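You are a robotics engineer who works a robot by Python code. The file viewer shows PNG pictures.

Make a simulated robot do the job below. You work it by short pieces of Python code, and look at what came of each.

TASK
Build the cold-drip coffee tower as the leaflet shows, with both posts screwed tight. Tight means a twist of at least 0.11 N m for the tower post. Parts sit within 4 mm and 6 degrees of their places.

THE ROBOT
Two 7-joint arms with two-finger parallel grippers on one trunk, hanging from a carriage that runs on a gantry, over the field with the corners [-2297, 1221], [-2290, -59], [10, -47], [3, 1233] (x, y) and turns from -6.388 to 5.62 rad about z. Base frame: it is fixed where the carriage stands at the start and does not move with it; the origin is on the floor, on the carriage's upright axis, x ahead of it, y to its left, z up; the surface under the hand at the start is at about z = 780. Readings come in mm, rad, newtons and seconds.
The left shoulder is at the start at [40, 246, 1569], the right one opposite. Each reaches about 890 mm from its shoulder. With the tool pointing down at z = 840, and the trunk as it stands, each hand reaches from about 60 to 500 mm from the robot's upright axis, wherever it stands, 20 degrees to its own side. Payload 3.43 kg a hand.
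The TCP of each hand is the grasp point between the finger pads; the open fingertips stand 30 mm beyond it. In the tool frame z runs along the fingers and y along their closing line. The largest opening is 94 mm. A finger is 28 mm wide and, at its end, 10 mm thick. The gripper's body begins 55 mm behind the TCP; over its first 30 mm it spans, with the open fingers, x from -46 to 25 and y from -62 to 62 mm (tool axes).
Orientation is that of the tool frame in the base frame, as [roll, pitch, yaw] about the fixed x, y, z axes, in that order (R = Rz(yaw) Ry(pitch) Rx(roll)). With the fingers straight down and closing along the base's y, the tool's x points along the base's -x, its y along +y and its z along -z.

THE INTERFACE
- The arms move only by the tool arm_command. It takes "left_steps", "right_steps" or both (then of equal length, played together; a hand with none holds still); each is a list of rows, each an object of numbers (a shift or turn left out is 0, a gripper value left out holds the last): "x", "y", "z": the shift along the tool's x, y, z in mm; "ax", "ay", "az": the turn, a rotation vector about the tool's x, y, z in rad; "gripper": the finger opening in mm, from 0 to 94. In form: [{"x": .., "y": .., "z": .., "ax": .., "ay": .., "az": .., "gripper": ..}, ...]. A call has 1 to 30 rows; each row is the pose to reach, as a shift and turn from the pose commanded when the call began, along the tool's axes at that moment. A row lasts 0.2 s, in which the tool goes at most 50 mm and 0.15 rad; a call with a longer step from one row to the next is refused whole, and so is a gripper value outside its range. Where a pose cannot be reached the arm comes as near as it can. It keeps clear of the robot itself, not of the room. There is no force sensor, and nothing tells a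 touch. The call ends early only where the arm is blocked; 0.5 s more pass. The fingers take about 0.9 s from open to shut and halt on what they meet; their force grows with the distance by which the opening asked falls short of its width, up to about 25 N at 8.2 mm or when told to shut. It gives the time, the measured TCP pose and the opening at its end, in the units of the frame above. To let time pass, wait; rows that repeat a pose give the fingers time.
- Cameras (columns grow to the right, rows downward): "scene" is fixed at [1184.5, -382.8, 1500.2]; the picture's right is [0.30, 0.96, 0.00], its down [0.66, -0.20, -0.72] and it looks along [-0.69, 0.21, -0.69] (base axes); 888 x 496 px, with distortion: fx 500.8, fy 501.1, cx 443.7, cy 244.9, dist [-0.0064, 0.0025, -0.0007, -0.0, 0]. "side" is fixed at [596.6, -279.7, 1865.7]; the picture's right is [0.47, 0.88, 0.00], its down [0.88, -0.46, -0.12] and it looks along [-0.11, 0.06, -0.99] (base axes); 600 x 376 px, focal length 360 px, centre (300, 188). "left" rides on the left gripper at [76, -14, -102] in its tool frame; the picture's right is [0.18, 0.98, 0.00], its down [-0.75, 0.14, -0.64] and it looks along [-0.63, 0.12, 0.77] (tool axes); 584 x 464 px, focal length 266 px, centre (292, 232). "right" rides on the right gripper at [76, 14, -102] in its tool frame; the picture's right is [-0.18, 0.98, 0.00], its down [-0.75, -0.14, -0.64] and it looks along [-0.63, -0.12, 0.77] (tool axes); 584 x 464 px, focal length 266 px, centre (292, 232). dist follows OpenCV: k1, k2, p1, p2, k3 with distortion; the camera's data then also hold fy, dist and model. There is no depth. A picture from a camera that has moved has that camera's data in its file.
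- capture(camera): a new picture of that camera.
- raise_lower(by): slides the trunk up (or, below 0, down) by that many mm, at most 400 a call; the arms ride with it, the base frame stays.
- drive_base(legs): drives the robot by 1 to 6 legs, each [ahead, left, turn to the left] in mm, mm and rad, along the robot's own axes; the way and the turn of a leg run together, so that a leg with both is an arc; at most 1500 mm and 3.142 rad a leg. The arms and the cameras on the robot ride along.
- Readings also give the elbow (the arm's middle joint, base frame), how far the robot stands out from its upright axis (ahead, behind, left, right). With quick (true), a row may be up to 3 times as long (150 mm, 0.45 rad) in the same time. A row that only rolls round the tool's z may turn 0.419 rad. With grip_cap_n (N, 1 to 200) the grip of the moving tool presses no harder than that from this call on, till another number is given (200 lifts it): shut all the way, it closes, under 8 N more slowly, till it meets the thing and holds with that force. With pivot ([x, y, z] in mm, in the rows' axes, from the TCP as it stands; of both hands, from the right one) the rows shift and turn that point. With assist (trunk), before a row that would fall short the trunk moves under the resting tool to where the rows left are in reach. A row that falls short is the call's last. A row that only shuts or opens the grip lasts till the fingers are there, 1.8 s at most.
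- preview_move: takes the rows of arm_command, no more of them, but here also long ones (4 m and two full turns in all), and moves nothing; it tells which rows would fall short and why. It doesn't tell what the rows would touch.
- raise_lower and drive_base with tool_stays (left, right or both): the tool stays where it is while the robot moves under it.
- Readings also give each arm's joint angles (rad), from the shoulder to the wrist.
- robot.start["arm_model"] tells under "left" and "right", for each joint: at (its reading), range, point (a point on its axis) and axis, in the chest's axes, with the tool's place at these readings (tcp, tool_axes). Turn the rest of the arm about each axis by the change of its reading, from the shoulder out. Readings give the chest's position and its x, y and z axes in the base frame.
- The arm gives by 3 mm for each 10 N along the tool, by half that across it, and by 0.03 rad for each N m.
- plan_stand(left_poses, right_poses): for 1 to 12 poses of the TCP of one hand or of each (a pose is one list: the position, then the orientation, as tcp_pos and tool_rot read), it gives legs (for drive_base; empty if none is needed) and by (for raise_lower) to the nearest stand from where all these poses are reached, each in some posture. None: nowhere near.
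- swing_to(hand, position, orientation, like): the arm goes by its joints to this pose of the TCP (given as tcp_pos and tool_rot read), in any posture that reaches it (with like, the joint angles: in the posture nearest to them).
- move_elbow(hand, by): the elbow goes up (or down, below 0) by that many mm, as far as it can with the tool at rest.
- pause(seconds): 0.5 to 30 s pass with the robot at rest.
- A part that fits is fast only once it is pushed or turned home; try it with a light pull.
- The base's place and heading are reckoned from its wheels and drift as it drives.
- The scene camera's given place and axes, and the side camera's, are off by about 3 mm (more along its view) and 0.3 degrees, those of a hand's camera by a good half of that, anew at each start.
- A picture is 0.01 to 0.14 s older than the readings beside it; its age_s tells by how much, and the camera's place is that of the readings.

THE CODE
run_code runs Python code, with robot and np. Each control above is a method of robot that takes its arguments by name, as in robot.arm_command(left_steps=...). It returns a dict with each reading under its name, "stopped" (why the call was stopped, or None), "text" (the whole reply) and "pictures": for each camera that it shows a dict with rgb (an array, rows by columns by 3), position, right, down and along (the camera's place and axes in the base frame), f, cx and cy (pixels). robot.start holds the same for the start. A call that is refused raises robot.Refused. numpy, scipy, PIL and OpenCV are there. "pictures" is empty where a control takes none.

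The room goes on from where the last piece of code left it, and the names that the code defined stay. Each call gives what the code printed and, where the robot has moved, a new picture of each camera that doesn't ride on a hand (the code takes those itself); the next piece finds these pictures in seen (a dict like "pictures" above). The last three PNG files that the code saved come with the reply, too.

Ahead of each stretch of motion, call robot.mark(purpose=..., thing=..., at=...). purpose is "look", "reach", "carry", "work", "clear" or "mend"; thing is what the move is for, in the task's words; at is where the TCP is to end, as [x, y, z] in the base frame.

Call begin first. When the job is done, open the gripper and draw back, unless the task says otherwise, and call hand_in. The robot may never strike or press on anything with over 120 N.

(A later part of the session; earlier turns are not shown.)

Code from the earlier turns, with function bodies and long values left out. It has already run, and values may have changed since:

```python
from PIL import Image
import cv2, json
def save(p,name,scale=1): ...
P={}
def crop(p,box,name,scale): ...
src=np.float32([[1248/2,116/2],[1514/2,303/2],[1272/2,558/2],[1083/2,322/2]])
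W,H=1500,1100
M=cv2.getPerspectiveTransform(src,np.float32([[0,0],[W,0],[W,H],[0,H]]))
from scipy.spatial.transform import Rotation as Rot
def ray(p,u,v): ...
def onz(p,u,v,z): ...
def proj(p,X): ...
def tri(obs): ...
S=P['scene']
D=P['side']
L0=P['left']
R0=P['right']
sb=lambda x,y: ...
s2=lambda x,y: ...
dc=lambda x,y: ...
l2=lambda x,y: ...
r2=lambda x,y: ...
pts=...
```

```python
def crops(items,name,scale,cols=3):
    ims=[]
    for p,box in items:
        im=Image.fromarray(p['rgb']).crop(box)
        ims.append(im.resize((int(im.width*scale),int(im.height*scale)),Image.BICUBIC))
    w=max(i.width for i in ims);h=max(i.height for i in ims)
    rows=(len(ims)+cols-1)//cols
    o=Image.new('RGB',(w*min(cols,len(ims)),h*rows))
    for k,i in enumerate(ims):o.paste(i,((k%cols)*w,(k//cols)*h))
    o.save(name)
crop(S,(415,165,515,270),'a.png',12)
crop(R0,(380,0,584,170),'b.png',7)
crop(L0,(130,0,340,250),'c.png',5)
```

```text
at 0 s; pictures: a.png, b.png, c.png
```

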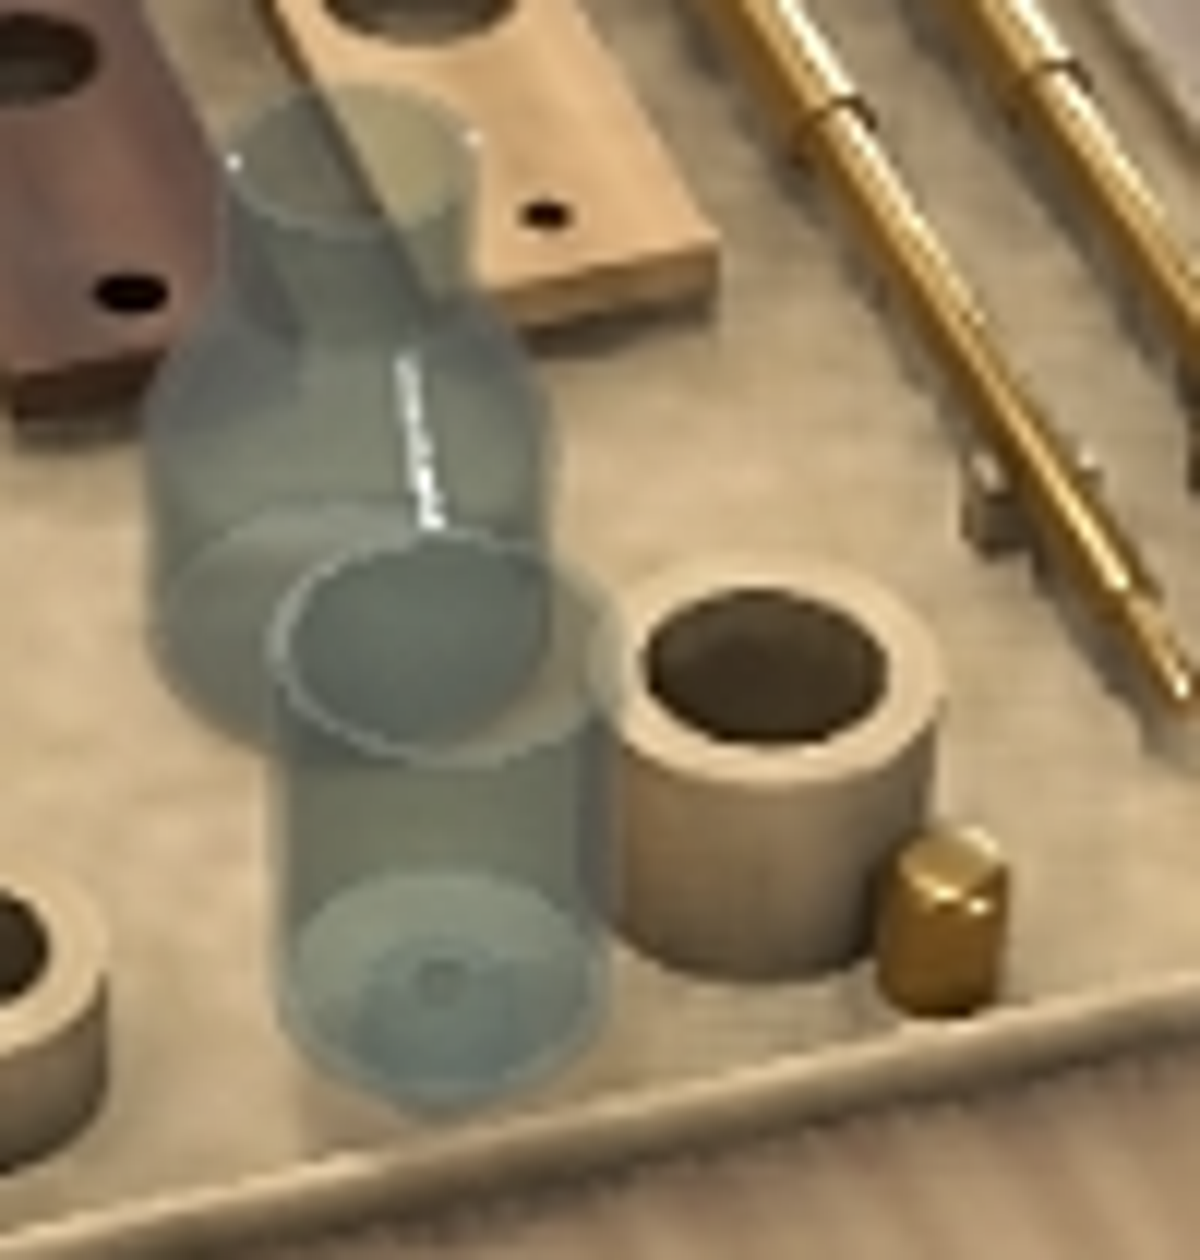

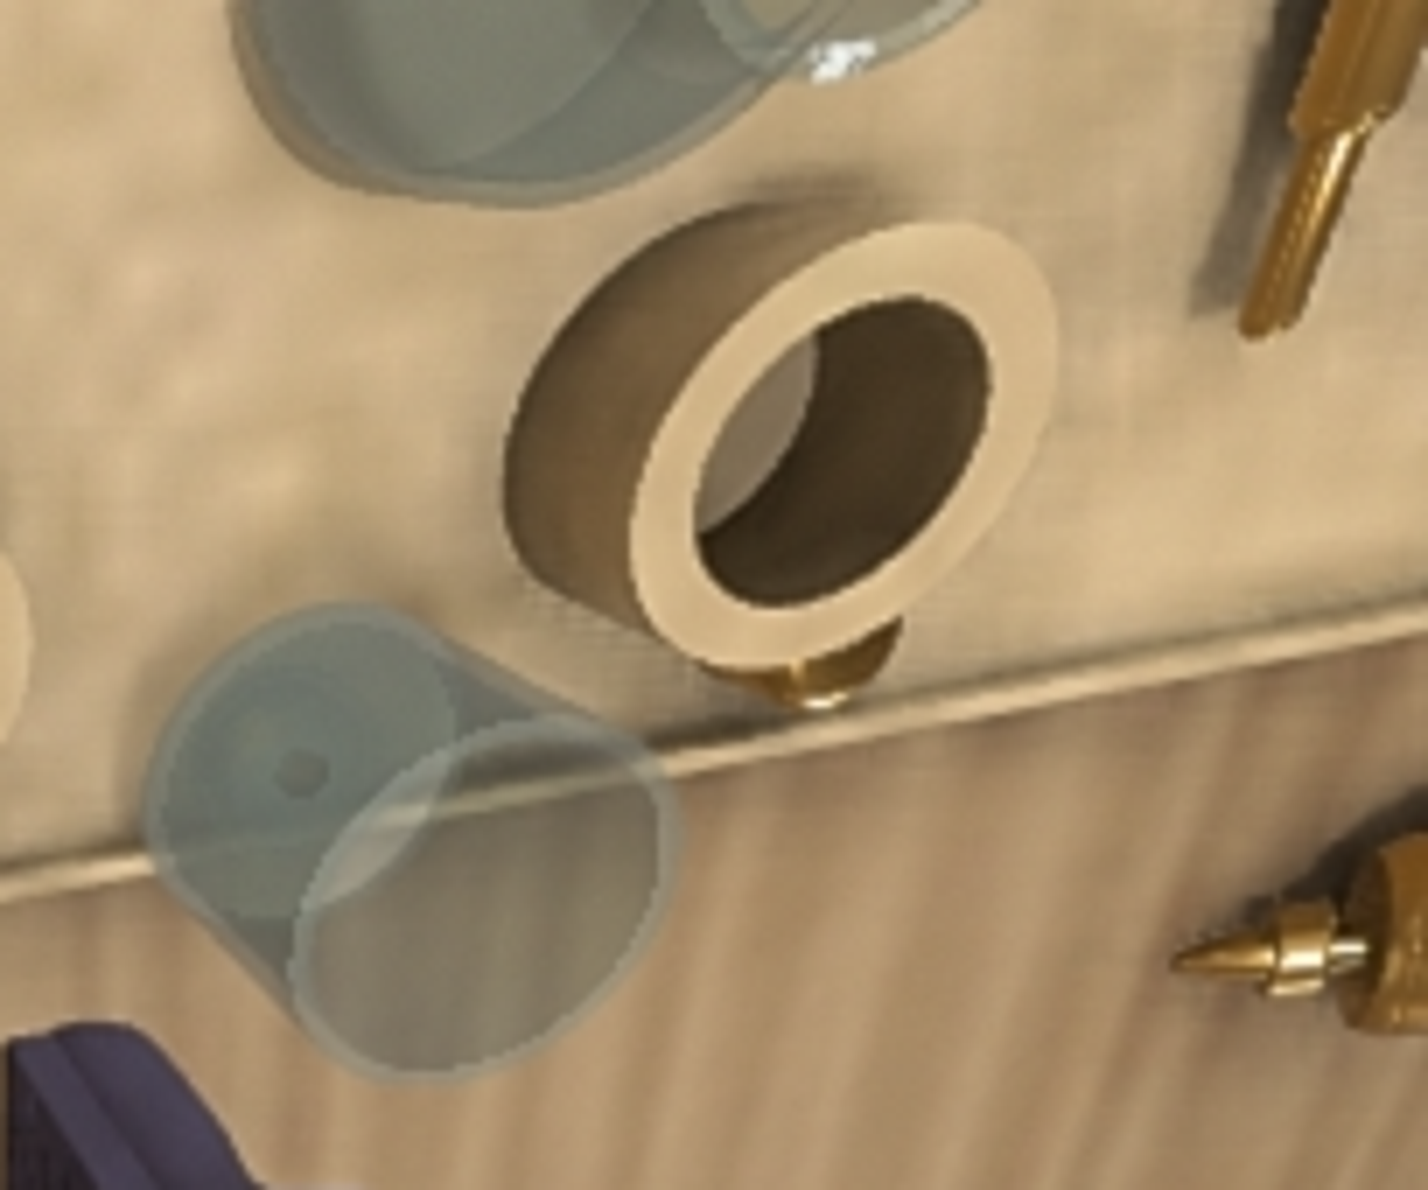

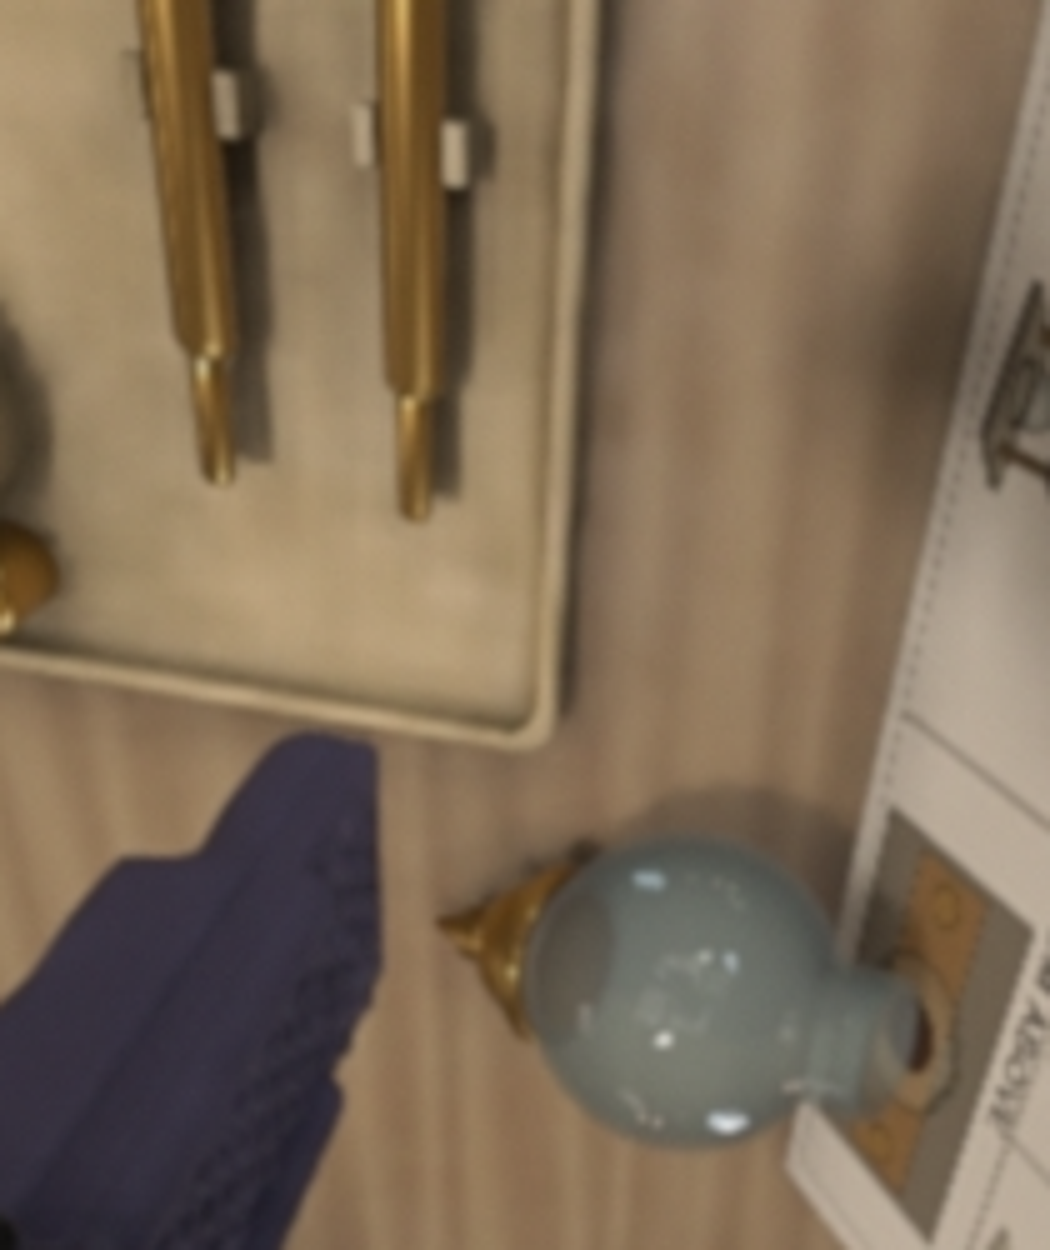

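```python
AM=robot.start['arm_model']
def rv(a,t): return Rot.from_rotvec(np.array(a,float)/np.linalg.norm(a)*t).as_matrix()
def rod(a,t):
    K=np.array([[0,-a[2],a[1]],[a[2],0,-a[0]],[-a[1],a[0],0]]);return np.eye(3)+np.sin(t)*K+(1-np.cos(t))*K@K
MOD={h:dict(at=np.array(m['at']),rng=np.array(m['range']),pt=np.array(m['point']),ax=np.array(m['axis'])/np.linalg.norm(m['axis'],axis=1)[:,None],tcp=np.array(m['tcp']),R=np.array(m['tool_axes']).T) for h,m in AM.items()}
def fk(h,q,full=False):
    m=MOD[h];R=np.eye(3);t=np.zeros(3);pts=[];axs=[]
    for i in range(7):
        pts.append(R@m['pt'][i]+t);axs.append(R@m['ax'][i])
        Ri=rod(m['ax'][i],q[i]-m['at'][i]);ti=m['pt'][i]-Ri@m['pt'][i]
        t=R@ti+t;R=R@Ri
    p=R@m['tcp']+t
    return (p,R@m['R'],np.array(pts),np.array(axs)) if full else (p,R@m['R'])
Rz=lambda a:rod(np.array([0,0,1.]),a);Ry=lambda a:rod(np.array([0,1.,0]),a);Rx=lambda a:rod(np.array([1.,0,0]),a)
DOWN=np.diag([-1.,1,-1])
rad=np.radians
def ik(h,p,R,stand,q0=None,it=150):
    x,y,z,th=stand;Rc=Rz(th);pc=Rc.T@(np.array(p,float)-[x,y,z]);Rt=Rc.T@R
    m=MOD[h];q=(m['at'] if q0 is None else np.array(q0,float)).copy();lo,hi=m['rng'].T
    for k in range(it):
        pp,RR,pts,axs=fk(h,q,True)
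        e=np.r_[(pc-pp)/300,Rot.from_matrix(Rt@RR.T).as_rotvec()]
        if np.linalg.norm(e)<3e-4:break
        J=np.vstack([np.cross(axs,pp-pts).T/300,axs.T])
        e=e*min(1,0.3/np.linalg.norm(e))
        w=np.ones(7)
        for _ in range(3):
            Jw=J*w;dq=w*(Jw.T@np.linalg.solve(Jw@Jw.T+1e-3*np.eye(6),e))
            bad=((q+dq<lo+.02)|(q+dq>hi-.02))&(w>0)
            if not bad.any():break
            w[bad]=0
        q=np.clip(q+dq,lo+.02,hi-.02)
    pp,RR,pts,axs=fk(h,q,True)
    return q,np.linalg.norm(pc-pp),np.linalg.norm(Rot.from_matrix(Rt@RR.T).as_rotvec()),(Rc@pts.T).T+[x,y,z]
np.set_printoptions(precision=2)
for th in [45,55,65,75]:
  for cz in [1350,1420]:
    st=(0,0,cz,rad(th));print('---',th,cz)
    for nm,p,R in [('farpost',(883,-107,1075),DOWN),('farpost hi',(883,-107,1100),DOWN),('carafe place',(802,-97,915),DOWN),('carafe pick',(390,-135,890),DOWN),('filter',(68,-123,845),DOWN),('stopper',(802,-97,1240),DOWN)]:
        q,e,ea,pts=ik('right',p,R,st);print(nm,q,round(e,1),round(ea,3),'elbow',pts[3].round())
for poses in ([[883,-107,1075,np.pi,0,np.pi]],[[883,-107,1075,np.pi,0,np.pi],[802,-97,915,np.pi,0,np.pi],[390,-135,890,np.pi,0,np.pi]]):
    print(robot.plan_stand(right_poses=poses)['text']); print(robot.plan_stand(left_poses=poses)['text'])
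```

```text
--- 45 1350
farpost [ 1.02  0.64  0.34  0.6   0.07 -1.74 -0.  ] 0.1 0.0 elbow [ 522. -126. 1235.]
farpost hi [ 1.03  0.65  0.35  0.64 -0.01 -1.79  0.06] 0.1 0.0 elbow [ 524. -128. 1241.]
carafe place [ 0.56  0.42  0.55  0.96  0.14 -1.65 -0.04] 0.0 0.0 elbow [ 441. -123. 1108.]
carafe pick [-0.57 -0.29  0.48  2.35  0.27 -1.72 -0.04] 0.0 0.0 elbow [  36. -197. 1058.]
filter [-0.98  0.44 -1.    2.25  1.25 -0.92  0.54] 0.0 0.0 elbow [ 108. -412. 1161.]
stopper [ 1.41  0.64 -0.25  0.35  1.42 -1.9  -1.17] 74.9 0.155 elbow [ 537.  -88. 1336.]
--- 45 1420
farpost [ 1.03  0.65  0.35  0.38  0.07 -1.53 -0.  ] 0.0 0.0 elbow [ 524. -125. 1310.]
farpost hi [ 1.01  0.64  0.36  0.49  0.07 -1.62 -0.01] 0.0 0.0 elbow [ 521. -125. 1303.]
carafe place [ 0.61  0.43  0.57  0.69  0.13 -1.42 -0.04] 0.0 0.0 elbow [ 450. -119. 1189.]
carafe pick [-0.51 -0.37  0.55  2.15  0.22 -1.53 -0.09] 0.0 0.0 elbow [  33. -166. 1126.]
filter [-0.89  0.49 -0.94  2.04  0.89 -0.94  0.94] 0.0 0.0 elbow [ 135. -405. 1211.]
stopper [ 1.1   0.66  0.6   0.65 -0.98 -1.88  0.88] 76.3 0.09 elbow [ 529. -132. 1325.]
--- 55 1350
farpost [ 0.74  0.76  0.61  0.84  0.13 -1.85 -0.1 ] 0.0 0.0 elbow [ 528. -107. 1195.]
farpost hi [ 0.78  0.77  0.71  0.86 -0.24 -1.9   0.2 ] 0.0 0.0 elbow [ 532. -107. 1205.]
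carafe place [ 0.38  0.47  0.81  1.11  0.17 -1.71 -0.11] 0.1 0.0 elbow [ 441. -103. 1087.]
carafe pick [-0.67 -0.25  0.48  2.36  0.9  -1.72 -0.46] 0.0 0.0 elbow [  62. -220. 1073.]
filter [-1.01  0.44 -1.04  2.22  1.25 -0.86  0.76] 0.1 0.0 elbow [ 174. -392. 1168.]
stopper [ 1.02  0.85  0.74  0.76 -1.03 -1.88  0.87] 118.2 0.218 elbow [ 553. -107. 1261.]
--- 55 1420
farpost [ 0.7   0.73  0.66  0.72  0.11 -1.69 -0.09] 0.0 0.0 elbow [ 521. -105. 1253.]
farpost hi [ 0.71  0.74  0.65  0.78  0.11 -1.75 -0.09] 0.0 0.0 elbow [ 522. -106. 1255.]
carafe place [ 0.41  0.47  0.83  0.89  0.15 -1.5  -0.12] 0.0 0.0 elbow [ 444.  -98. 1160.]
carafe pick [-0.43 -0.33  0.59  2.11  1.38 -1.56 -1.09] 0.0 0.0 elbow [  83. -147. 1113.]
filter [-0.97  0.42 -0.9   2.01  0.89 -0.86  1.06] 0.0 0.0 elbow [ 175. -383. 1225.]
stopper [ 0.9   0.83  0.27  0.74  0.86 -1.87 -0.69] 102.6 0.098 elbow [ 545.  -95. 1305.]
--- 65 1350
farpost [ 0.46  0.86  0.93  0.96  0.16 -1.9  -0.19] 0.0 0.0 elbow [ 533.  -87. 1177.]
farpost hi [ 0.5   0.87  0.97  0.98 -0.04 -1.95 -0.03] 0.0 0.0 elbow [ 537.  -85. 1184.]
carafe place [ 0.22  0.5   1.08  1.19  0.2  -1.74 -0.21] 0.0 0.0 elbow [ 442.  -79. 1077.]
carafe pick [-0.74 -0.23  0.55  2.34  1.43 -1.79 -0.85] 0.0 0.0 elbow [  99. -228. 1085.]
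filter [-1.02  0.69 -0.91  2.23  0.61 -0.94  1.58] 31.2 0.169 elbow [ 322. -356. 1189.]
stopper [ 1.49  1.26  0.35  0.18 -1.09 -1.87  0.93] 104.1 0.011 elbow [ 576. -120. 1372.]
--- 65 1420
farpost [ 0.43  0.81  0.97  0.85  0.15 -1.75 -0.19] 0.0 0.0 elbow [ 523.  -83. 1232.]
farpost hi [ 0.44  0.82  1.    0.9   0.03 -1.81 -0.08] 0.0 0.0 elbow [ 525.  -85. 1235.]
carafe place [ 0.24  0.5   1.1   0.99  0.18 -1.54 -0.21] 0.0 0.0 elbow [ 444.  -72. 1148.]
carafe pick [-0.58 -0.27  0.63  2.14  1.19 -1.69 -0.73] 22.7 0.097 elbow [ 106. -182. 1129.]
filter [-1.    0.39 -0.93  1.97  0.92 -0.81  1.22] 0.0 0.0 elbow [ 225. -349. 1230.]
stopper [ 0.33  0.81  0.9   1.26  0.42 -1.97 -0.34] 80.1 0.167 elbow [ 515.  -98. 1222.]
--- 75 1350
farpost [ 0.16  0.92  1.3   0.98  0.19 -1.92 -0.28] 0.0 0.0 elbow [ 536.  -64. 1173.]
farpost hi [ 0.2   0.94  1.36  1.01 -0.07 -1.97 -0.07] 0.1 0.0 elbow [ 541.  -61. 1180.]
carafe place [ 0.07  0.53  1.36  1.21  0.25 -1.75 -0.32] 0.0 0.0 elbow [ 445.  -52. 1074.]
carafe pick [-0.85 -0.23  0.59  2.39  0.81 -1.81 -0.09] 48.4 0.217 elbow [ 129. -236. 1111.]
filter [ 0.31  0.48 -2.36  2.16  0.66 -1.55  2.89] 19.6 0.098 elbow [ 400.   10. 1047.]
stopper [ 1.37  1.37 -0.04  0.22  0.97 -1.86 -1.  ] 114.4 0.004 elbow [ 588.  -38. 1366.]
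--- 75 1420
farpost [ 0.16  0.87  1.31  0.88  0.21 -1.76 -0.3 ] 0.0 0.0 elbow [ 527.  -59. 1228.]
farpost hi [ 0.16  0.89  1.29  0.92  0.24 -1.82 -0.32] 0.0 0.0 elbow [ 530.  -61. 1232.]
carafe place [ 0.1   0.53  1.39  1.01  0.22 -1.55 -0.32] 0.0 0.0 elbow [ 447.  -44. 1145.]
carafe pick [-0.63 -0.26  0.75  2.12  1.1  -1.79 -0.57] 47.2 0.194 elbow [ 138. -180. 1138.]
filter [-0.98  0.37 -1.01  1.93  0.98 -0.78  1.4 ] 0.0 0.0 elbow [ 276. -303. 1225.]
stopper [ 0.05  0.84  1.26  1.28  0.46 -1.95 -0.45] 86.5 0.186 elbow [ 517.  -77. 1218.]
legs: [[0.0, 0.0, 1.047]]
by: -300.0
legs: [[0.0, 0.0, -1.571]]
by: -300.0
legs: [[0.0, 75.0, 0.0], [0.0, 0.0, 1.047]]
by: -300.0
legs: [[0.0, 0.0, -1.571]]
by: -200.0
at 0 s; pictures: scene, side
```

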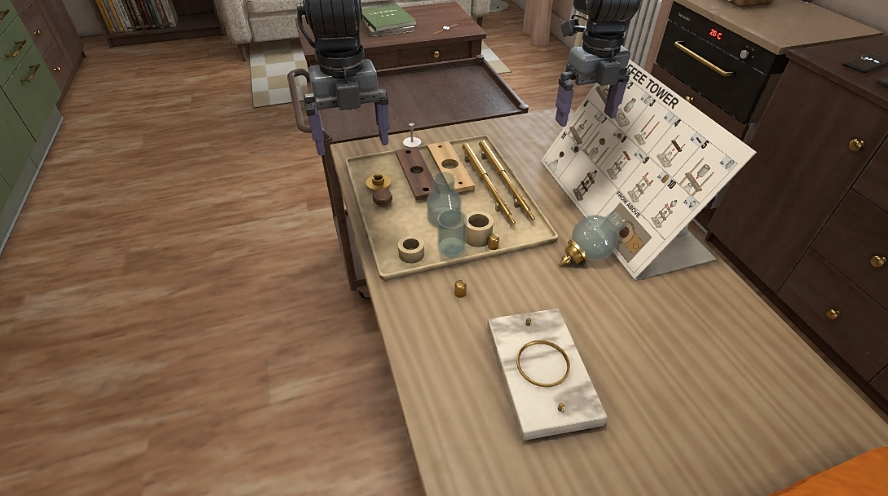

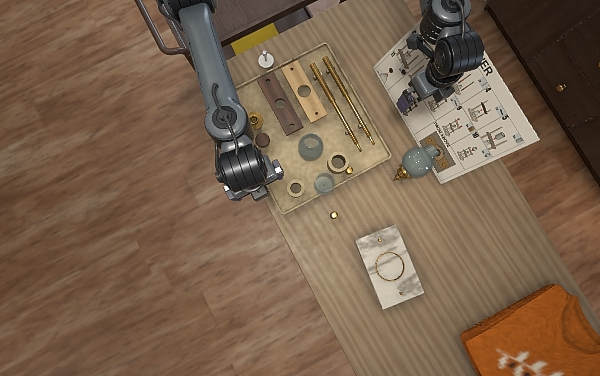

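```python
def marg(h,q):
    lo,hi=MOD[h]['rng'].T;return np.minimum(q-lo,hi-q)
def ikbest(h,p,R,st,n=14,seed=0):
    rs=np.random.RandomState(seed);best=None
    for k in range(n):
        q0=MOD[h]['at']+(rs.randn(7)*[.5,.3,.7,.4,.5,.3,1.2] if k else 0)
        q0=np.clip(q0,*(MOD[h]['rng'].T))
        q,e,ea,pts=ik(h,p,R,st,q0,80)
        sc=(min(marg(h,q).min(),.4)-.05*abs(q[4])) if e<1 and ea<.01 else -e/100-ea
        if best is None or sc>best[0]:best=(sc,q,e,ea,pts)
    return best
for th in [45,52]:
  for cz in [1400,1480]:
    st=(0,0,cz,rad(th));print('---',th,cz)
    for nm,p,R in [('post1',(265,-6,817),DOWN),('post2',(265,40,817),DOWN)]:
        sc,q,e,ea,pts=ikbest('left',p,R,st);print(nm,round(sc,2),q,round(e,1),round(ea,3),'elbow',pts[3].round())
    for xy in [(380,60),(450,80),(520,60)]:
        sc,q,e,ea,pts=ikbest('right',(*xy,1090),Rz(rad(90))@DOWN,st);print(xy,'R',round(sc,2),q,round(e,1),round(ea,3),'elbow',pts[3].round())
        sc,q,e,ea,pts=ikbest('left',(*xy,930),Rz(rad(-10))@Ry(rad(-90))@DOWN,st);print(xy,'L',round(sc,2),q,round(e,1),round(ea,3),'elbow',pts[3].round())
r=robot.preview_move(left_steps=[dict(x=200,y=-300,z=50),dict(x=300,y=-330,z=100)])
print(r)
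```

```text
--- 45 1400
post1 0.19 [ 0.08 -0.21 -1.24  1.24 -0.05 -1.46  0.52] 0.0 0.0 elbow [ -51.  157. 1076.]
post2 0.25 [ 0.07 -0.15 -1.16  1.32 -0.01 -1.48  0.39] 0.0 0.0 elbow [ -67.  172. 1071.]
(380, 60) R -0.56 [-0.34  0.15 -0.15  2.49  0.16 -1.98 -0.73] 40.3 0.153 elbow [ 175. -237. 1073.]
(380, 60) L 0.39 [ 0.    0.04 -1.17  1.32  0.22  0.27  0.08] 0.0 0.0 elbow [-126.  201. 1060.]
(450, 80) R -0.61 [-0.14  0.13 -0.07  2.3   0.2  -1.99 -0.87] 43.5 0.173 elbow [ 220. -188. 1063.]
(450, 80) L 0.31 [ 0.21 -0.08 -1.27  1.08  0.31  0.28  0.27] 0.1 0.0 elbow [ -50.  218. 1074.]
(520, 60) R -0.6 [ 0.02 -0.08  0.29  2.15 -0.16 -1.99 -0.93] 43.5 0.169 elbow [ 217. -107. 1062.]
(520, 60) L 0.03 [ 0.32 -0.36 -1.2   0.66  0.28  0.4   0.29] 0.0 0.0 elbow [  33.  174. 1112.]
--- 45 1480
post1 0.1 [ 0.12 -0.3  -1.25  0.88 -0.07 -1.2   0.55] 0.0 0.0 elbow [ -22.  146. 1168.]
post2 0.18 [ 0.17 -0.21 -1.21  0.97 -0.25 -1.21  0.67] 0.0 0.0 elbow [ -29.  180. 1161.]
(380, 60) R -0.09 [-0.31  0.02 -0.07  2.32 -0.   -1.99 -0.71] 6.3 0.024 elbow [ 154. -202. 1148.]
(380, 60) L 0.3 [ 0.08 -0.09 -1.25  0.89  0.34  0.53  0.23] 0.0 0.0 elbow [ -77.  187. 1147.]
(450, 80) R -0.38 [-0.17  0.24 -0.2   2.16  0.5  -1.87 -1.01] 26.0 0.117 elbow [ 238. -216. 1149.]
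(450, 80) L 0.08 [ 0.21 -0.31 -1.04  0.54  0.14  0.65  0.12] 0.0 0.0 elbow [   3.  169. 1176.]
(520, 60) R -0.23 [-0.04  0.04  0.15  2.04  0.13 -1.94 -1.05] 16.2 0.069 elbow [ 228. -148. 1141.]
(520, 60) L -0.45 [ 0.33 -0.37 -1.23  0.47  0.28  0.53  0.36] 39.5 0.058 elbow [  37.  172. 1195.]
--- 52 1400
post1 0.14 [ 0.07 -0.26 -1.31  1.19 -0.02 -1.45  0.43] 0.0 0.0 elbow [ -60.  136. 1081.]
post2 0.2 [ 0.08 -0.2  -1.21  1.26 -0.04 -1.47  0.36] 0.0 0.0 elbow [ -73.  153. 1075.]
(380, 60) R -0.68 [-0.35  0.35 -0.2   2.46  0.51 -1.99 -0.81] 56.8 0.108 elbow [ 255. -251. 1088.]
(380, 60) L 0.38 [-0.01 -0.02 -1.15  1.27  0.07  0.29  0.01] 0.1 0.0 elbow [-136.  170. 1062.]
(450, 80) R -0.59 [-0.27  0.21  0.    2.4   0.36 -1.99 -0.91] 42.4 0.171 elbow [ 239. -208. 1072.]
(450, 80) L 0.22 [ 0.38 -0.15 -1.63  0.95  0.52  0.22  0.58] 0.0 0.0 elbow [ -30.  228. 1093.]
(520, 60) R 0.08 [ 2.18 -0.24  2.45  2.19  0.69  0.13  2.31] 0.0 0.0 elbow [ 347.  145. 1570.]
(520, 60) L -0.45 [ 0.28 -0.37 -1.15  0.71  0.12  0.51  0.16] 35.1 0.104 elbow [   7.  168. 1110.]
--- 52 1480
post1 0.04 [ 0.13 -0.36 -1.33  0.79 -0.11 -1.17  0.54] 0.0 0.0 elbow [ -25.  130. 1177.]
post2 0.12 [ 0.13 -0.28 -1.23  0.9  -0.08 -1.2   0.41] 0.0 0.0 elbow [ -42.  148. 1167.]
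(380, 60) R -0.04 [-0.4  -0.03  0.06  2.4  -0.   -1.99 -0.73] 2.9 0.011 elbow [ 150. -197. 1156.]
(380, 60) L 0.25 [ 0.08 -0.15 -1.22  0.83  0.17  0.56  0.12] 0.0 0.0 elbow [ -84.  164. 1151.]
(450, 80) R -0.23 [-0.25  0.16  0.01  2.23  0.38 -1.94 -0.98] 15.9 0.067 elbow [ 228. -195. 1148.]
(450, 80) L -0.06 [ 0.24 -0.38 -1.11  0.45  0.07  0.67  0.1 ] 5.5 0.008 elbow [   2.  157. 1187.]
(520, 60) R -0.24 [-0.13  0.1   0.23  2.1   0.3  -1.94 -1.15] 17.3 0.07 elbow [ 242. -156. 1142.]
(520, 60) L -0.62 [ 0.24 -0.38 -1.09  0.61  0.03  0.45  0.06] 54.8 0.071 elbow [   1.  158. 1187.]
{'stopped': None, 'text': "left hand would fall short: row 1, 2 (row 1: the arm would meet the robot's body; short by 44.0 mm and 0.0 rad; no clear posture reaches the last pose from here; it does with the tool turned by [-0.262, 0.0, 0.0] rad about the base axes; with assist the robot looks for a place from which the rows are in reach)", 'left hand would fall short': "row 1, 2 (row 1: the arm would meet the robot's body; short by 44.0 mm and 0.0 rad; no clear posture reaches the last pose from here; it does with the tool turned by [-0.262, 0.0, 0.0] rad about the base axes; with assist the robot looks for a place from which the rows are in reach)", 'pictures': {}}
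at 0 s; pictures: scene, side
```

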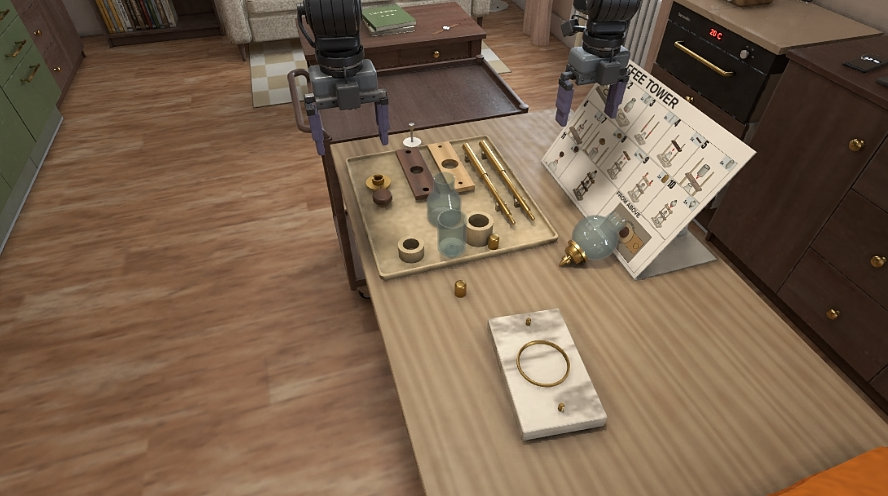

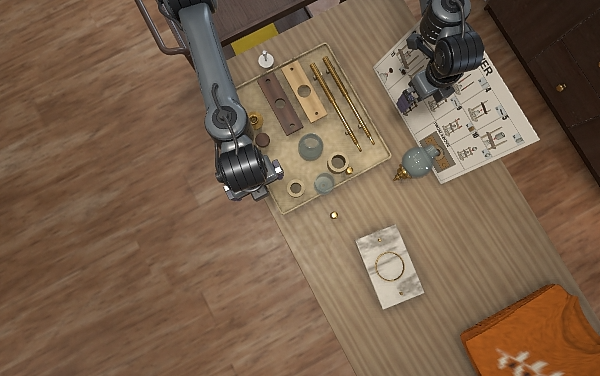

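```python
import re
def eul2R(e): return Rot.from_euler('xyz',e).as_matrix()
def R2eul(R): return Rot.from_matrix(R).as_euler('xyz')
LAST=dict(robot.start)
def meas(h,r=None):
    r=r or LAST;return np.array(r[h+'_tcp_pos'],float),eul2R(r[h+'_tool_rot'])
def stand_now(r=None):
    r=r or LAST;x,y,t=r['robot x, y, heading'];return (x,y,r['chest position'][2],t)
CMD={'left':(np.array([443.9,132.9,1042.3]),DOWN.copy()),'right':(np.array([457.0,-313.6,1072.5]),DOWN.copy())}
def row(h,p,R,g=None):
    p0,R0_=CMD[h];d=R0_.T@(np.array(p,float)-p0);a=Rot.from_matrix(R0_.T@R).as_rotvec()
    o=dict(x=float(d[0]),y=float(d[1]),z=float(d[2]),ax=float(a[0]),ay=float(a[1]),az=float(a[2]))
    if g is not None:o['gripper']=float(g)
    return o
def equiv(p,R,st):
    x,y,z,t=st;x0,y0,z0,t0=stand_now();Q=Rz(t0-t)
    return Q@(np.array(p,float)-[x,y,z])+[x0,y0,z0],Q@R
def pv(st=None,**paths):
    kw={}
    for h,path in paths.items():
        kw[h+'_steps']=[row(h,*(equiv(w[0],w[1],st) if st else w[:2])) for w in path]
    try: return robot.preview_move(**kw)['text']
    except robot.Refused as e: return 'REFUSED '+str(e)
def tool(yaw,tilt=0): # yaw: heading the tool leans to (camera on the opposite side); tilt from vertical
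    return Rz(rad(yaw))@Ry(-rad(tilt))@DOWN
def short(t): return re.sub(r'; with assist.*?reach\)',')',t)[:230]
for th,cz in [(30,1420),(30,1520),(52,1450),(52,1520),(62,1520)]:
    st=(5,-20 if th>30 else 0,cz,rad(th));print('---',th,cz)
    for nm,p,R in [('carafe',(390,-135,885),tool(th)),('cyl',(507,-156,875),tool(th)),('dark',(160,-152,813),tool(0,60)),('filter',(68,-123,850),tool(th)),('lid',(229,-247,822),tool(th)),('light',(221,-68,818),tool(0)),('globe',(577,121,822),tool(100)),('farpost',(883,-107,1075),tool(0)),('carafe place',(802,-97,907),tool(0)),('stopper',(802,-97,1230),tool(0))]:
        up=np.array(p)+[0,0,60]
        print(nm,':',short(pv(st,right=[(up,R),(p,R)] if p[0]<700 else [(p,R)])))
```

```text
--- 30 1420
carafe : right hand would fall short: row 1 (row 1: the arm would meet the robot's body; short by 151.0 mm and 0.0 rad; another posture of the arm reaches the last pose)
cyl : every row is in reach
dark : every row is in reach
filter : every row is in reach
lid : right hand would fall short: row 1, 2 (row 1: the arm would meet the robot's body; short by 96.0 mm and 0.0 rad; another posture of the arm reaches the last pose)
light : every row is in reach
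globe : every row is in reach
farpost : right hand would fall short: row 1 (row 1: the arm is stretched; short by 52.0 mm and 0.07 rad; no clear posture reaches the last pose from here)
carafe place : right hand would fall short: row 1 (row 1: the arm is stretched; short by 22.0 mm and 0.052 rad; the last pose is in reach with the trunk moved by -50.0 mm)
stopper : right hand would fall short: row 1 (row 1: the arm would meet the robot's body; short by 380.0 mm and 0.506 rad; another posture of the arm reaches the last pose)
--- 30 1520
carafe : every row is in reach
cyl : every row is in reach
dark : every row is in reach
filter : every row is in reach
lid : every row is in reach
light : every row is in reach
globe : right hand would fall short: row 2 (row 2: the arm is stretched; short by 34.0 mm and 0.0 rad; the last pose is in reach with the trunk moved by -150.0 mm)
farpost : right hand would fall short: row 1 (row 1: the arm is stretched; short by 79.0 mm and 0.122 rad; no clear posture reaches the last pose from here)
carafe place : right hand would fall short: row 1 (row 1: the arm is stretched; short by 75.0 mm and 0.14 rad; the last pose is in reach with the trunk moved by -150.0 mm)
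stopper : right hand would fall short: row 1 (row 1: the arm would meet the robot's body; short by 276.0 mm and 0.454 rad; another posture of the arm reaches the last pose)
--- 52 1450
carafe : right hand would fall short: row 2 (row 2: the arm would meet the robot's body; short by 40.0 mm and 0.0 rad; another posture of the arm reaches the last pose)
cyl : every row is in reach
dark : right hand would fall short: row 2 (row 2: the arm would meet the robot's body; short by 30.0 mm and 0.0 rad; the last pose is in reach with the trunk moved by -50.0 mm)
filter : every row is in reach
lid : right hand would fall short: row 1, 2 (row 1: the arm would meet the robot's body; short by 227.0 mm and 0.0 rad; another posture of the arm reaches the last pose)
light : every row is in reach
globe : every row is in reach
farpost : right hand would fall short: row 1 (row 1: the arm would meet the robot's body; short by 370.0 mm and 0.75 rad; another posture of the arm reaches the last pose)
carafe place : every row is in reach
stopper : right hand would fall short: row 1 (row 1: the arm would meet the robot's body; short by 440.0 mm and 0.873 rad; another posture of the arm reaches the last pose)
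--- 52 1520
carafe : right hand would fall short: row 1, 2 (row 1: the arm would meet the robot's body; short by 81.0 mm and 0.0 rad; another posture of the arm reaches the last pose)
cyl : every row is in reach
dark : right hand would fall short: row 1, 2 (row 1: the arm would meet the robot's body; short by 23.0 mm and 0.07 rad; another posture of the arm reaches the last pose)
filter : every row is in reach
lid : every row is in reach
light : every row is in reach
globe : every row is in reach
farpost : right hand would fall short: row 1 (row 1: the arm is stretched; short by 8.0 mm and 0.017 rad; the last pose is in reach with the trunk moved by -50.0 mm)
carafe place : right hand would fall short: row 1 (row 1: the arm is stretched; short by 22.0 mm and 0.052 rad; the last pose is in reach with the trunk moved by -150.0 mm)
stopper : right hand would fall short: row 1 (row 1: the arm would meet the robot's body; short by 384.0 mm and 0.82 rad; another posture of the arm reaches the last pose)
--- 62 1520
carafe : right hand would fall short: row 1, 2 (row 1: the arm would meet the robot's body; short by 136.0 mm and 0.0 rad; another posture of the arm reaches the last pose)
cyl : every row is in reach
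dark : right hand would fall short: row 1, 2 (row 1: the arm would meet the robot's body; short by 47.0 mm and 0.122 rad; another posture of the arm reaches the last pose)
filter : every row is in reach
lid : right hand would fall short: row 1 (row 1: the arm would meet the robot's body; short by 26.0 mm and 0.0 rad; another posture of the arm reaches the last pose)
light : every row is in reach
globe : every row is in reach
farpost : every row is in reach
carafe place : every row is in reach
stopper : right hand would fall short: row 1 (row 1: the arm would meet the robot's body; short by 476.0 mm and 1.03 rad; another posture of the arm reaches the last pose)
at 0 s; pictures: scene, side
```

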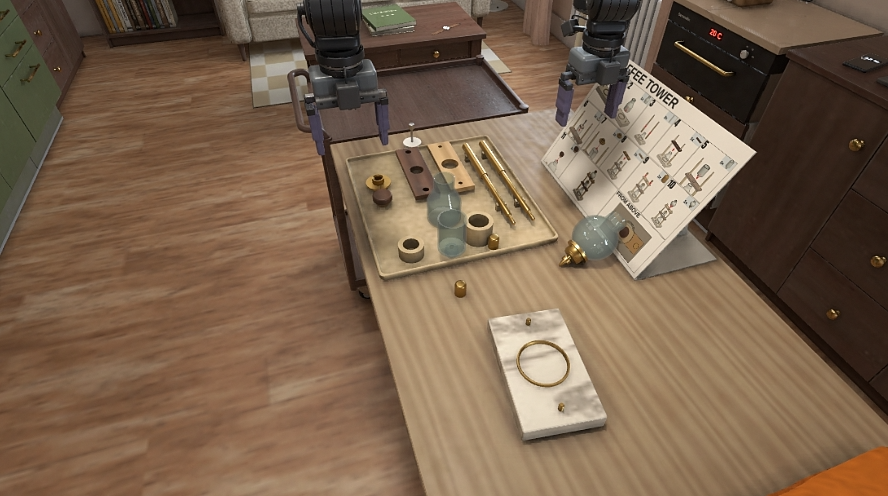

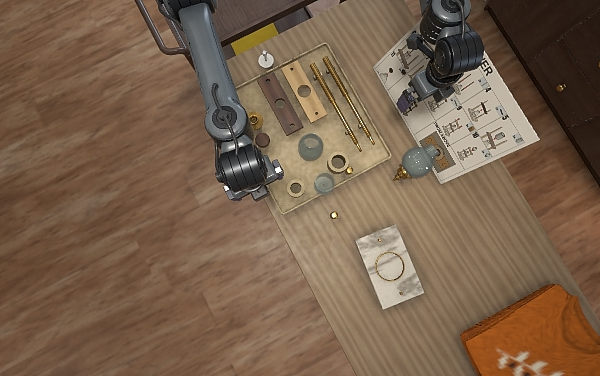

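```python
def unit(v): v=np.array(v,float);return v/np.linalg.norm(v)
def frame(z,x):
    z=unit(z);x=unit(np.array(x,float)-z*np.dot(x,z));return np.stack([x,np.cross(z,x),z],1)
def handover(B,azL,lean,gL=108,gR=266):
    # B post bottom; left tool points to azimuth azL and is pitched down by lean; post top leans to azL
    u=np.array([np.cos(rad(azL)),np.sin(rad(azL)),0]);Z=np.array([0,0,1.])
    a=Z*np.cos(rad(lean))+u*np.sin(rad(lean));zl=u*np.cos(rad(lean))-Z*np.sin(rad(lean))
    RL=frame(zl,-a);pL=B+a*gL-zl*12
    RR=frame(-a,Rz(rad(-90))@u);pR=B+a*gR
    return (pL,RL),(pR,RR),a
st0=(0,0,1490,0)
for B in [(300,-50,820),(330,-80,820),(280,-80,820)]:
  for azL,lean in [(-90,30),(-70,30),(-60,20),(-50,10),(-50,0)]:
    (pL,RL),(pR,RR),a=handover(np.array(B,float),azL,lean)
    t=pv(st0,left=[((400,60,950),tool(0)),(pL,RL),(pL,RL)],right=[((420,-330,1020),tool(0)),(pR+a*85,RR),(pR,RR)])
    qL=ik('left',pL,RL,st0)[0];qR=ik('right',pR,RR,st0)[0]
    print(B,azL,lean,short(t),qL,qR)
```

```text
(300, -50, 820) -90 30 right hand would fall short: row 1, 2, 3 (row 1: the arm would meet the robot's body; short by 34.0 mm and 0.0 rad; another posture of the arm reaches the last pose) [-0.12 -0.21 -0.02  1.24 -1.21 -0.65 -0.57] [-0.33 -0.18 -0.05  2.17  0.91 -1.92 -0.87]
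(300, -50, 820) -70 30 right hand would fall short: row 1, 2, 3 (row 1: the arm would meet the robot's body; short by 34.0 mm and 0.0 rad; another posture of the arm reaches the last pose) [-0.28 -0.13 -0.21  1.43 -0.8  -0.43 -0.47] [-0.22 -0.2  -0.05  2.01  0.5  -1.86 -0.81]
(300, -50, 820) -60 20 right hand would fall short: row 1, 2, 3 (row 1: the arm would meet the robot's body; short by 34.0 mm and 0.0 rad; another posture of the arm reaches the last pose) [-0.34 -0.02 -0.31  1.44 -0.65 -0.08 -0.38] [-0.17 -0.1  -0.23  2.04  0.45 -1.97 -0.72]
(300, -50, 820) -50 10 right hand would fall short: row 1, 2, 3 (row 1: the arm would meet the robot's body; short by 34.0 mm and 0.0 rad; another posture of the arm reaches the last pose) [-0.36  0.09 -0.48  1.41 -0.39  0.28 -0.27] [-0.17  0.01 -0.45  2.1   0.25 -1.92 -0.49]
(300, -50, 820) -50 0 right hand would fall short: row 1, 2, 3 (row 1: the arm would meet the robot's body; short by 34.0 mm and 0.0 rad; another posture of the arm reaches the last pose) [-0.33  0.1  -0.45  1.27 -0.49  0.56 -0.34] [-0.1   0.35 -0.85  2.19  0.46 -1.93 -0.22]
(330, -80, 820) -90 30 right hand would fall short: row 1, 2, 3 (row 1: the arm would meet the robot's body; short by 34.0 mm and 0.0 rad; another posture of the arm reaches the last pose) [-0.01 -0.23 -0.08  1.12 -1.12 -0.62 -0.58] [-0.22 -0.2   0.07  2.08  0.83 -1.96 -0.89]
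(330, -80, 820) -70 30 right hand would fall short: row 1, 2, 3 (row 1: the arm would meet the robot's body; short by 34.0 mm and 0.0 rad; another posture of the arm reaches the last pose) [-0.17 -0.14 -0.28  1.33 -0.72 -0.41 -0.45] [-0.1  -0.16  0.    1.89  0.72 -1.87 -1.03]
(330, -80, 820) -60 20 right hand would fall short: row 1, 2, 3 (row 1: the arm would meet the robot's body; short by 34.0 mm and 0.0 rad; another posture of the arm reaches the last pose) [-0.23 -0.04 -0.38  1.35 -0.58 -0.08 -0.35] [-0.13 -0.08 -0.2   1.98  0.53 -1.87 -0.82]
(330, -80, 820) -50 10 right hand would fall short: row 1, 2, 3 (row 1: the arm would meet the robot's body; short by 34.0 mm and 0.0 rad; another posture of the arm reaches the last pose) [-0.26  0.05 -0.54  1.33 -0.32  0.27 -0.24] [-0.1   0.04 -0.41  2.05  0.4  -1.94 -0.65]
(330, -80, 820) -50 0 right hand would fall short: row 1, 2, 3 (row 1: the arm would meet the robot's body; short by 34.0 mm and 0.0 rad; another posture of the arm reaches the last pose) [-0.24  0.06 -0.52  1.2  -0.42  0.54 -0.3 ] [-0.08  0.21 -0.65  2.14  0.32 -1.95 -0.3 ]
(280, -80, 820) -90 30 right hand would fall short: row 1, 2, 3 (row 1: the arm would meet the robot's body; short by 34.0 mm and 0.0 rad; another posture of the arm reaches the last pose) [-0.16 -0.2  -0.14  1.27 -1.1  -0.61 -0.57] [-0.38 -0.18  0.02  2.21  0.91 -1.94 -0.95]
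(280, -80, 820) -70 30 right hand would fall short: row 1, 2, 3 (row 1: the arm would meet the robot's body; short by 34.0 mm and 0.0 rad; another posture of the arm reaches the last pose) [-0.29 -0.09 -0.37  1.44 -0.66 -0.38 -0.44] [-0.28 -0.18 -0.01  2.06  0.6  -1.87 -0.95]
(280, -80, 820) -60 20 right hand would fall short: row 1, 2, 3 (row 1: the arm would meet the robot's body; short by 34.0 mm and 0.0 rad; another posture of the arm reaches the last pose) [-0.34  0.01 -0.46  1.45 -0.51 -0.05 -0.35] [-0.23 -0.07 -0.19  2.11  0.48 -1.98 -0.79]
(280, -80, 820) -50 10 right hand would fall short: row 1, 2, 3 (row 1: the arm would meet the robot's body; short by 34.0 mm and 0.0 rad; another posture of the arm reaches the last pose) [-0.35  0.11 -0.62  1.4  -0.24  0.3  -0.24] [-0.26  0.02 -0.37  2.19  0.22 -1.93 -0.53]
(280, -80, 820) -50 0 right hand would fall short: row 1, 2, 3 (row 1: the arm would meet the robot's body; short by 34.0 mm and 0.0 rad; another posture of the arm reaches the last pose) [-0.33  0.1  -0.58  1.27 -0.35  0.58 -0.3 ] [-0.18  0.3  -0.72  2.25  0.29 -1.94 -0.19]
at 0 s; pictures: scene, side
```

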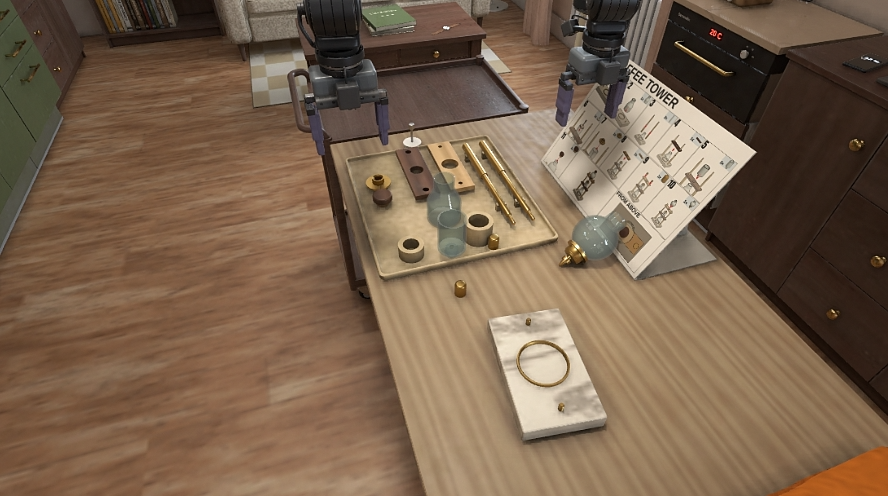

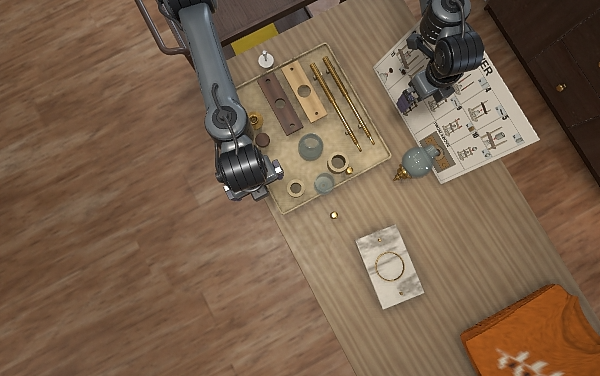

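```python
stn=stand_now()
for yaw in [0,45,90,-90,150]:
    out=[]
    for z in [1075,1100,1125,1150,1180]:
        p=(420,-330,z)
        t=pv(None,right=[((457,-314,1060),tool(yaw)),(p,tool(yaw))])
        q=ik('right',p,tool(yaw),stn)[0]
        m=re.search(r'\(row \d+: ([^;]*); short by ([\d.]+)',t)
        out.append(f"{z}:J6={q[5]:.2f} "+(m.group(1)[8:24]+m.group(2) if m else 'ok'))
    print(yaw,out)
```

```text
0 ['1075:J6=-1.76 ok', '1100:J6=-1.82 would meet the r29.0', '1125:J6=-1.89 would meet the r53.0', '1150:J6=-1.96 would meet the r77.0', '1180:J6=-1.98 would meet the r104.0']
45 ['1075:J6=-1.76 ok', '1100:J6=-1.83 ok', '1125:J6=-1.90 ok', '1150:J6=-1.97 ok', '1180:J6=-1.95 at its end (1 is11.0']
90 ['1075:J6=-1.78 ok', '1100:J6=-1.86 ok', '1125:J6=-1.93 ok', '1150:J6=-1.98 ok', '1180:J6=-1.98 at its end (1 is15.0']
-90 ['1075:J6=-1.78 ok', '1100:J6=-1.85 ok', '1125:J6=-1.92 ok', '1150:J6=-1.98 ok', '1180:J6=-1.97 at its end (1 is15.0']
150 ['1075:J6=-1.84 ok', '1100:J6=-1.92 ok', '1125:J6=-1.96 ok', '1150:J6=-1.98 ok', '1180:J6=-1.98 at its end (1 is15.0']
at 0 s; pictures: scene, side
```

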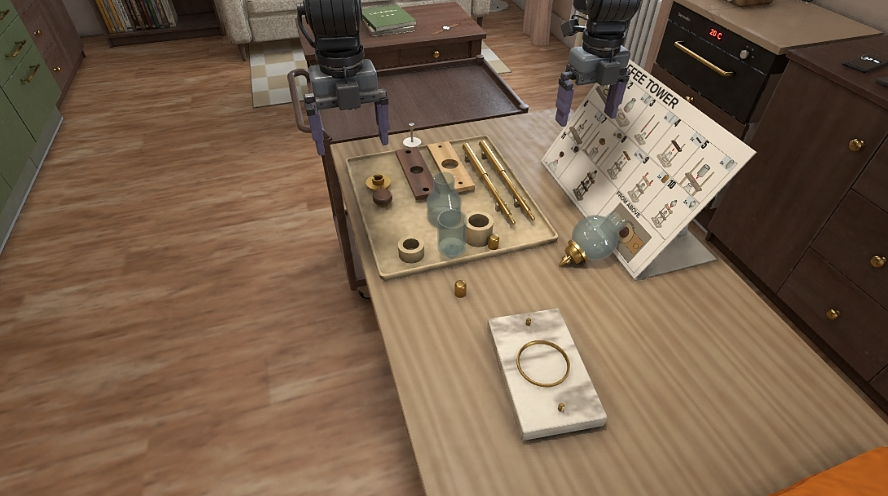

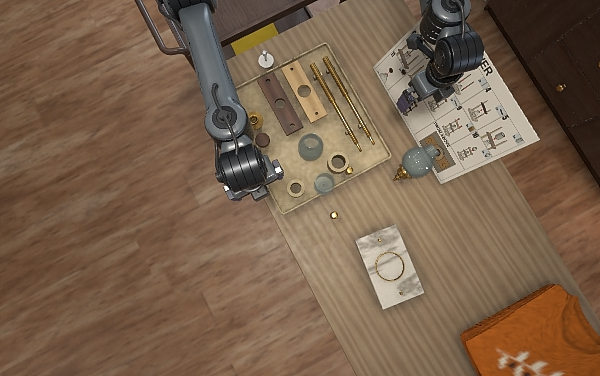

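```python
def res(t):
    m=re.findall(r'(left|right) hand would fall short: ([^(]*)\(row \d+: ([^;]*); short by ([\d.]+) mm and ([\d.]+)',t)
    return 'ok' if t.startswith('every') else (' | '.join(f"{a[0]} {b}{c[-18:]} {d}/{e}" for a,b,c,d,e in m) or t[:100])
for th in [42,46,50]:
  for cz in [1400,1480,1560]:
    st=(8,-42,cz,rad(th));o=[]
    for x in (240,265):
        p=np.array([x,40,817.]);o.append(res(pv(st,left=[(p+[0,20,70],tool(0)),(p,tool(0))])))
    p=np.array([883,-107,1075.])
    o.append(res(pv(st,right=[((650,-150,1000),tool(th+50)),(p+[0,0,20],tool(th+50)),(p,tool(th+50)),(p,tool(-60)),(p,tool(-150))])))
    p=np.array([722,-87,1075.])
    o.append(res(pv(st,right=[((650,-150,1000),tool(th+50)),(p+[0,0,20],tool(th+50)),(p,tool(th+50)),(p,tool(-60)),(p,tool(-150))])))
    print(th,cz,o)
```

```text
42 1400 ['ok', 'ok', 'r row 5 s at the shoulder) 3.0/0.157', 'r row 2, 3, 4, 5 s at the shoulder) 102.0/0.0']
42 1480 ['ok', 'ok', 'r row 2, 3, 4, 5 e arm is stretched 13.0/0.0', "r row 4, 5 t the robot's body 0.0/1.571"]
42 1560 ["l row 2 t the robot's body 23.0/0.0", "l row 2 t the robot's body 56.0/0.0", 'r row 2, 3, 4, 5 e arm is stretched 51.0/0.0', 'ok']
46 1400 ['ok', 'ok', 'ok', 'r row 2, 3, 4, 5 s at the shoulder) 112.0/0.0']
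46 1480 ['ok', 'ok', 'r row 3, 4, 5 e arm is stretched 10.0/0.0', "r row 4, 5 t the robot's body 0.0/1.623"]
46 1560 ["l row 2 t the robot's body 40.0/0.0", "l row 2 t the robot's body 73.0/0.0", 'r row 2, 3, 4, 5 e arm is stretched 36.0/0.0', 'ok']
50 1400 ['ok', 'ok', 'ok', 'r row 2, 3, 4, 5 s at the shoulder) 118.0/0.0']
50 1480 ['ok', "l row 2 t the robot's body 32.0/0.0", 'r row 5 s at the shoulder) 2.0/0.14', "r row 4, 5 t the robot's body 0.0/1.606"]
50 1560 ["l row 2 t the robot's body 56.0/0.0", "l row 1, 2 t the robot's body 24.0/0.052", 'r row 2, 3, 4, 5 e arm is stretched 22.0/0.0', 'ok']
at 0 s; pictures: scene, side
```

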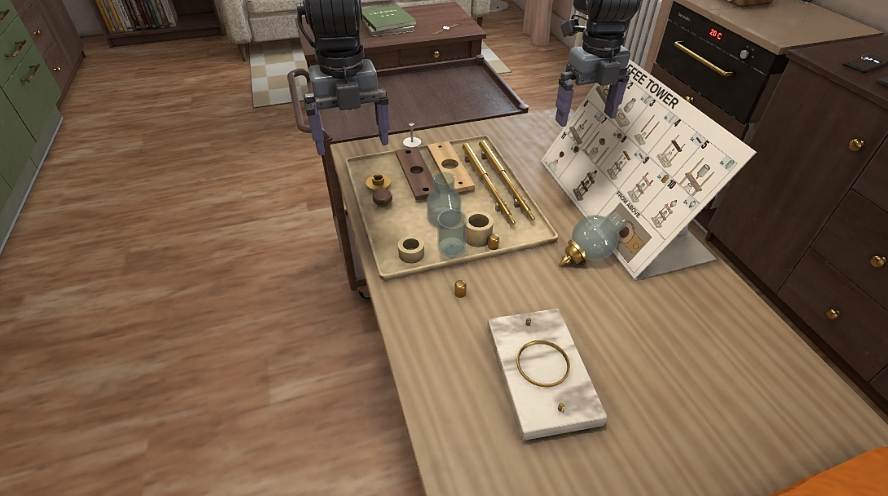

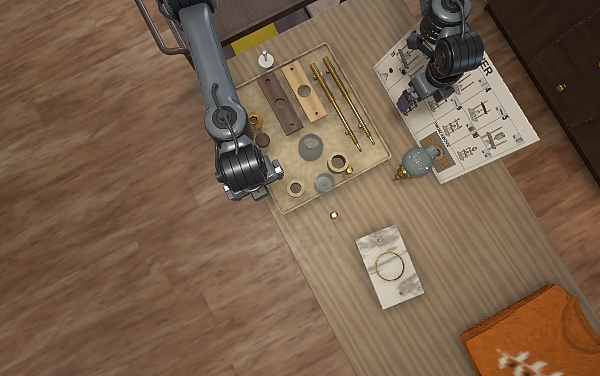

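```python
from PIL import ImageDraw
def circ(c,r,axis=(0,0,1),n=48):
    a=unit(axis);u=unit(np.cross(a,[1,0,0] if abs(a[0])<.9 else [0,1,0]));v=np.cross(a,u);t=np.linspace(0,2*np.pi,n+1)
    return np.array(c,float)+r*(np.outer(np.cos(t),u)+np.outer(np.sin(t),v))
def ovl(p,curves,box=None,scale=6,pad=12,col=(255,0,0),dots=True):
    if box is None:
        uv=np.vstack([proj(p,c) for c in curves]);box=(int(uv[:,0].min()-pad),int(uv[:,1].min()-pad),int(uv[:,0].max()+pad),int(uv[:,1].max()+pad))
    im=Image.fromarray(p['rgb']).crop(box)
    if scale is None or scale>50: scale=(scale or 700)/max(im.size)
    im=im.resize((int(im.width*scale),int(im.height*scale)),Image.BICUBIC);d=ImageDraw.Draw(im)
    for c in curves:
        uv=(proj(p,c)-box[:2])*scale
        if dots or len(uv)==1:
            for u,v in uv:d.ellipse([u-1.2,v-1.2,u+1.2,v+1.2],fill=col)
        else:d.line([tuple(x) for x in uv],fill=col)
    d.text((3,3),f"{box} x{scale:.3f}",fill=(255,255,0))
    return im
def sheet(ims,name,cols=None):
    cols=cols or len(ims);w=max(i.width for i in ims);h=max(i.height for i in ims);rows=(len(ims)+cols-1)//cols
    o=Image.new('RGB',(w*cols,h*rows))
    for k,i in enumerate(ims):o.paste(i,((k%cols)*w,(k//cols)*h))
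    o.save(name)
def rev(c,prof,axis=(0,0,1)): return [circ(np.array(c,float)+unit(axis)*z,r,axis) for z,r in prof]
car=rev((390,-135,783),[(0,36),(55,36),(88,21),(110,21)])
sheet([ovl(p,car,scale=700) for p in (S,D,R0)],'a.png')
def seg(a,b,n=12): return np.linspace(a,b,n)
post=[]
for y0,y1 in [(-7,-4.2),(38.6,40.8)]:
    a=np.array([157,y0,806.]);b=np.array([468,y1,802.]);ax=unit(b-a)
    post+=rev(a,[(0,8.5),(133,8.5),(285,6.5),(311,4)],ax)
sheet([ovl(p,post,scale=900) for p in (S,D)],'b.png')
```

```text
at 0 s; pictures: b.png
```

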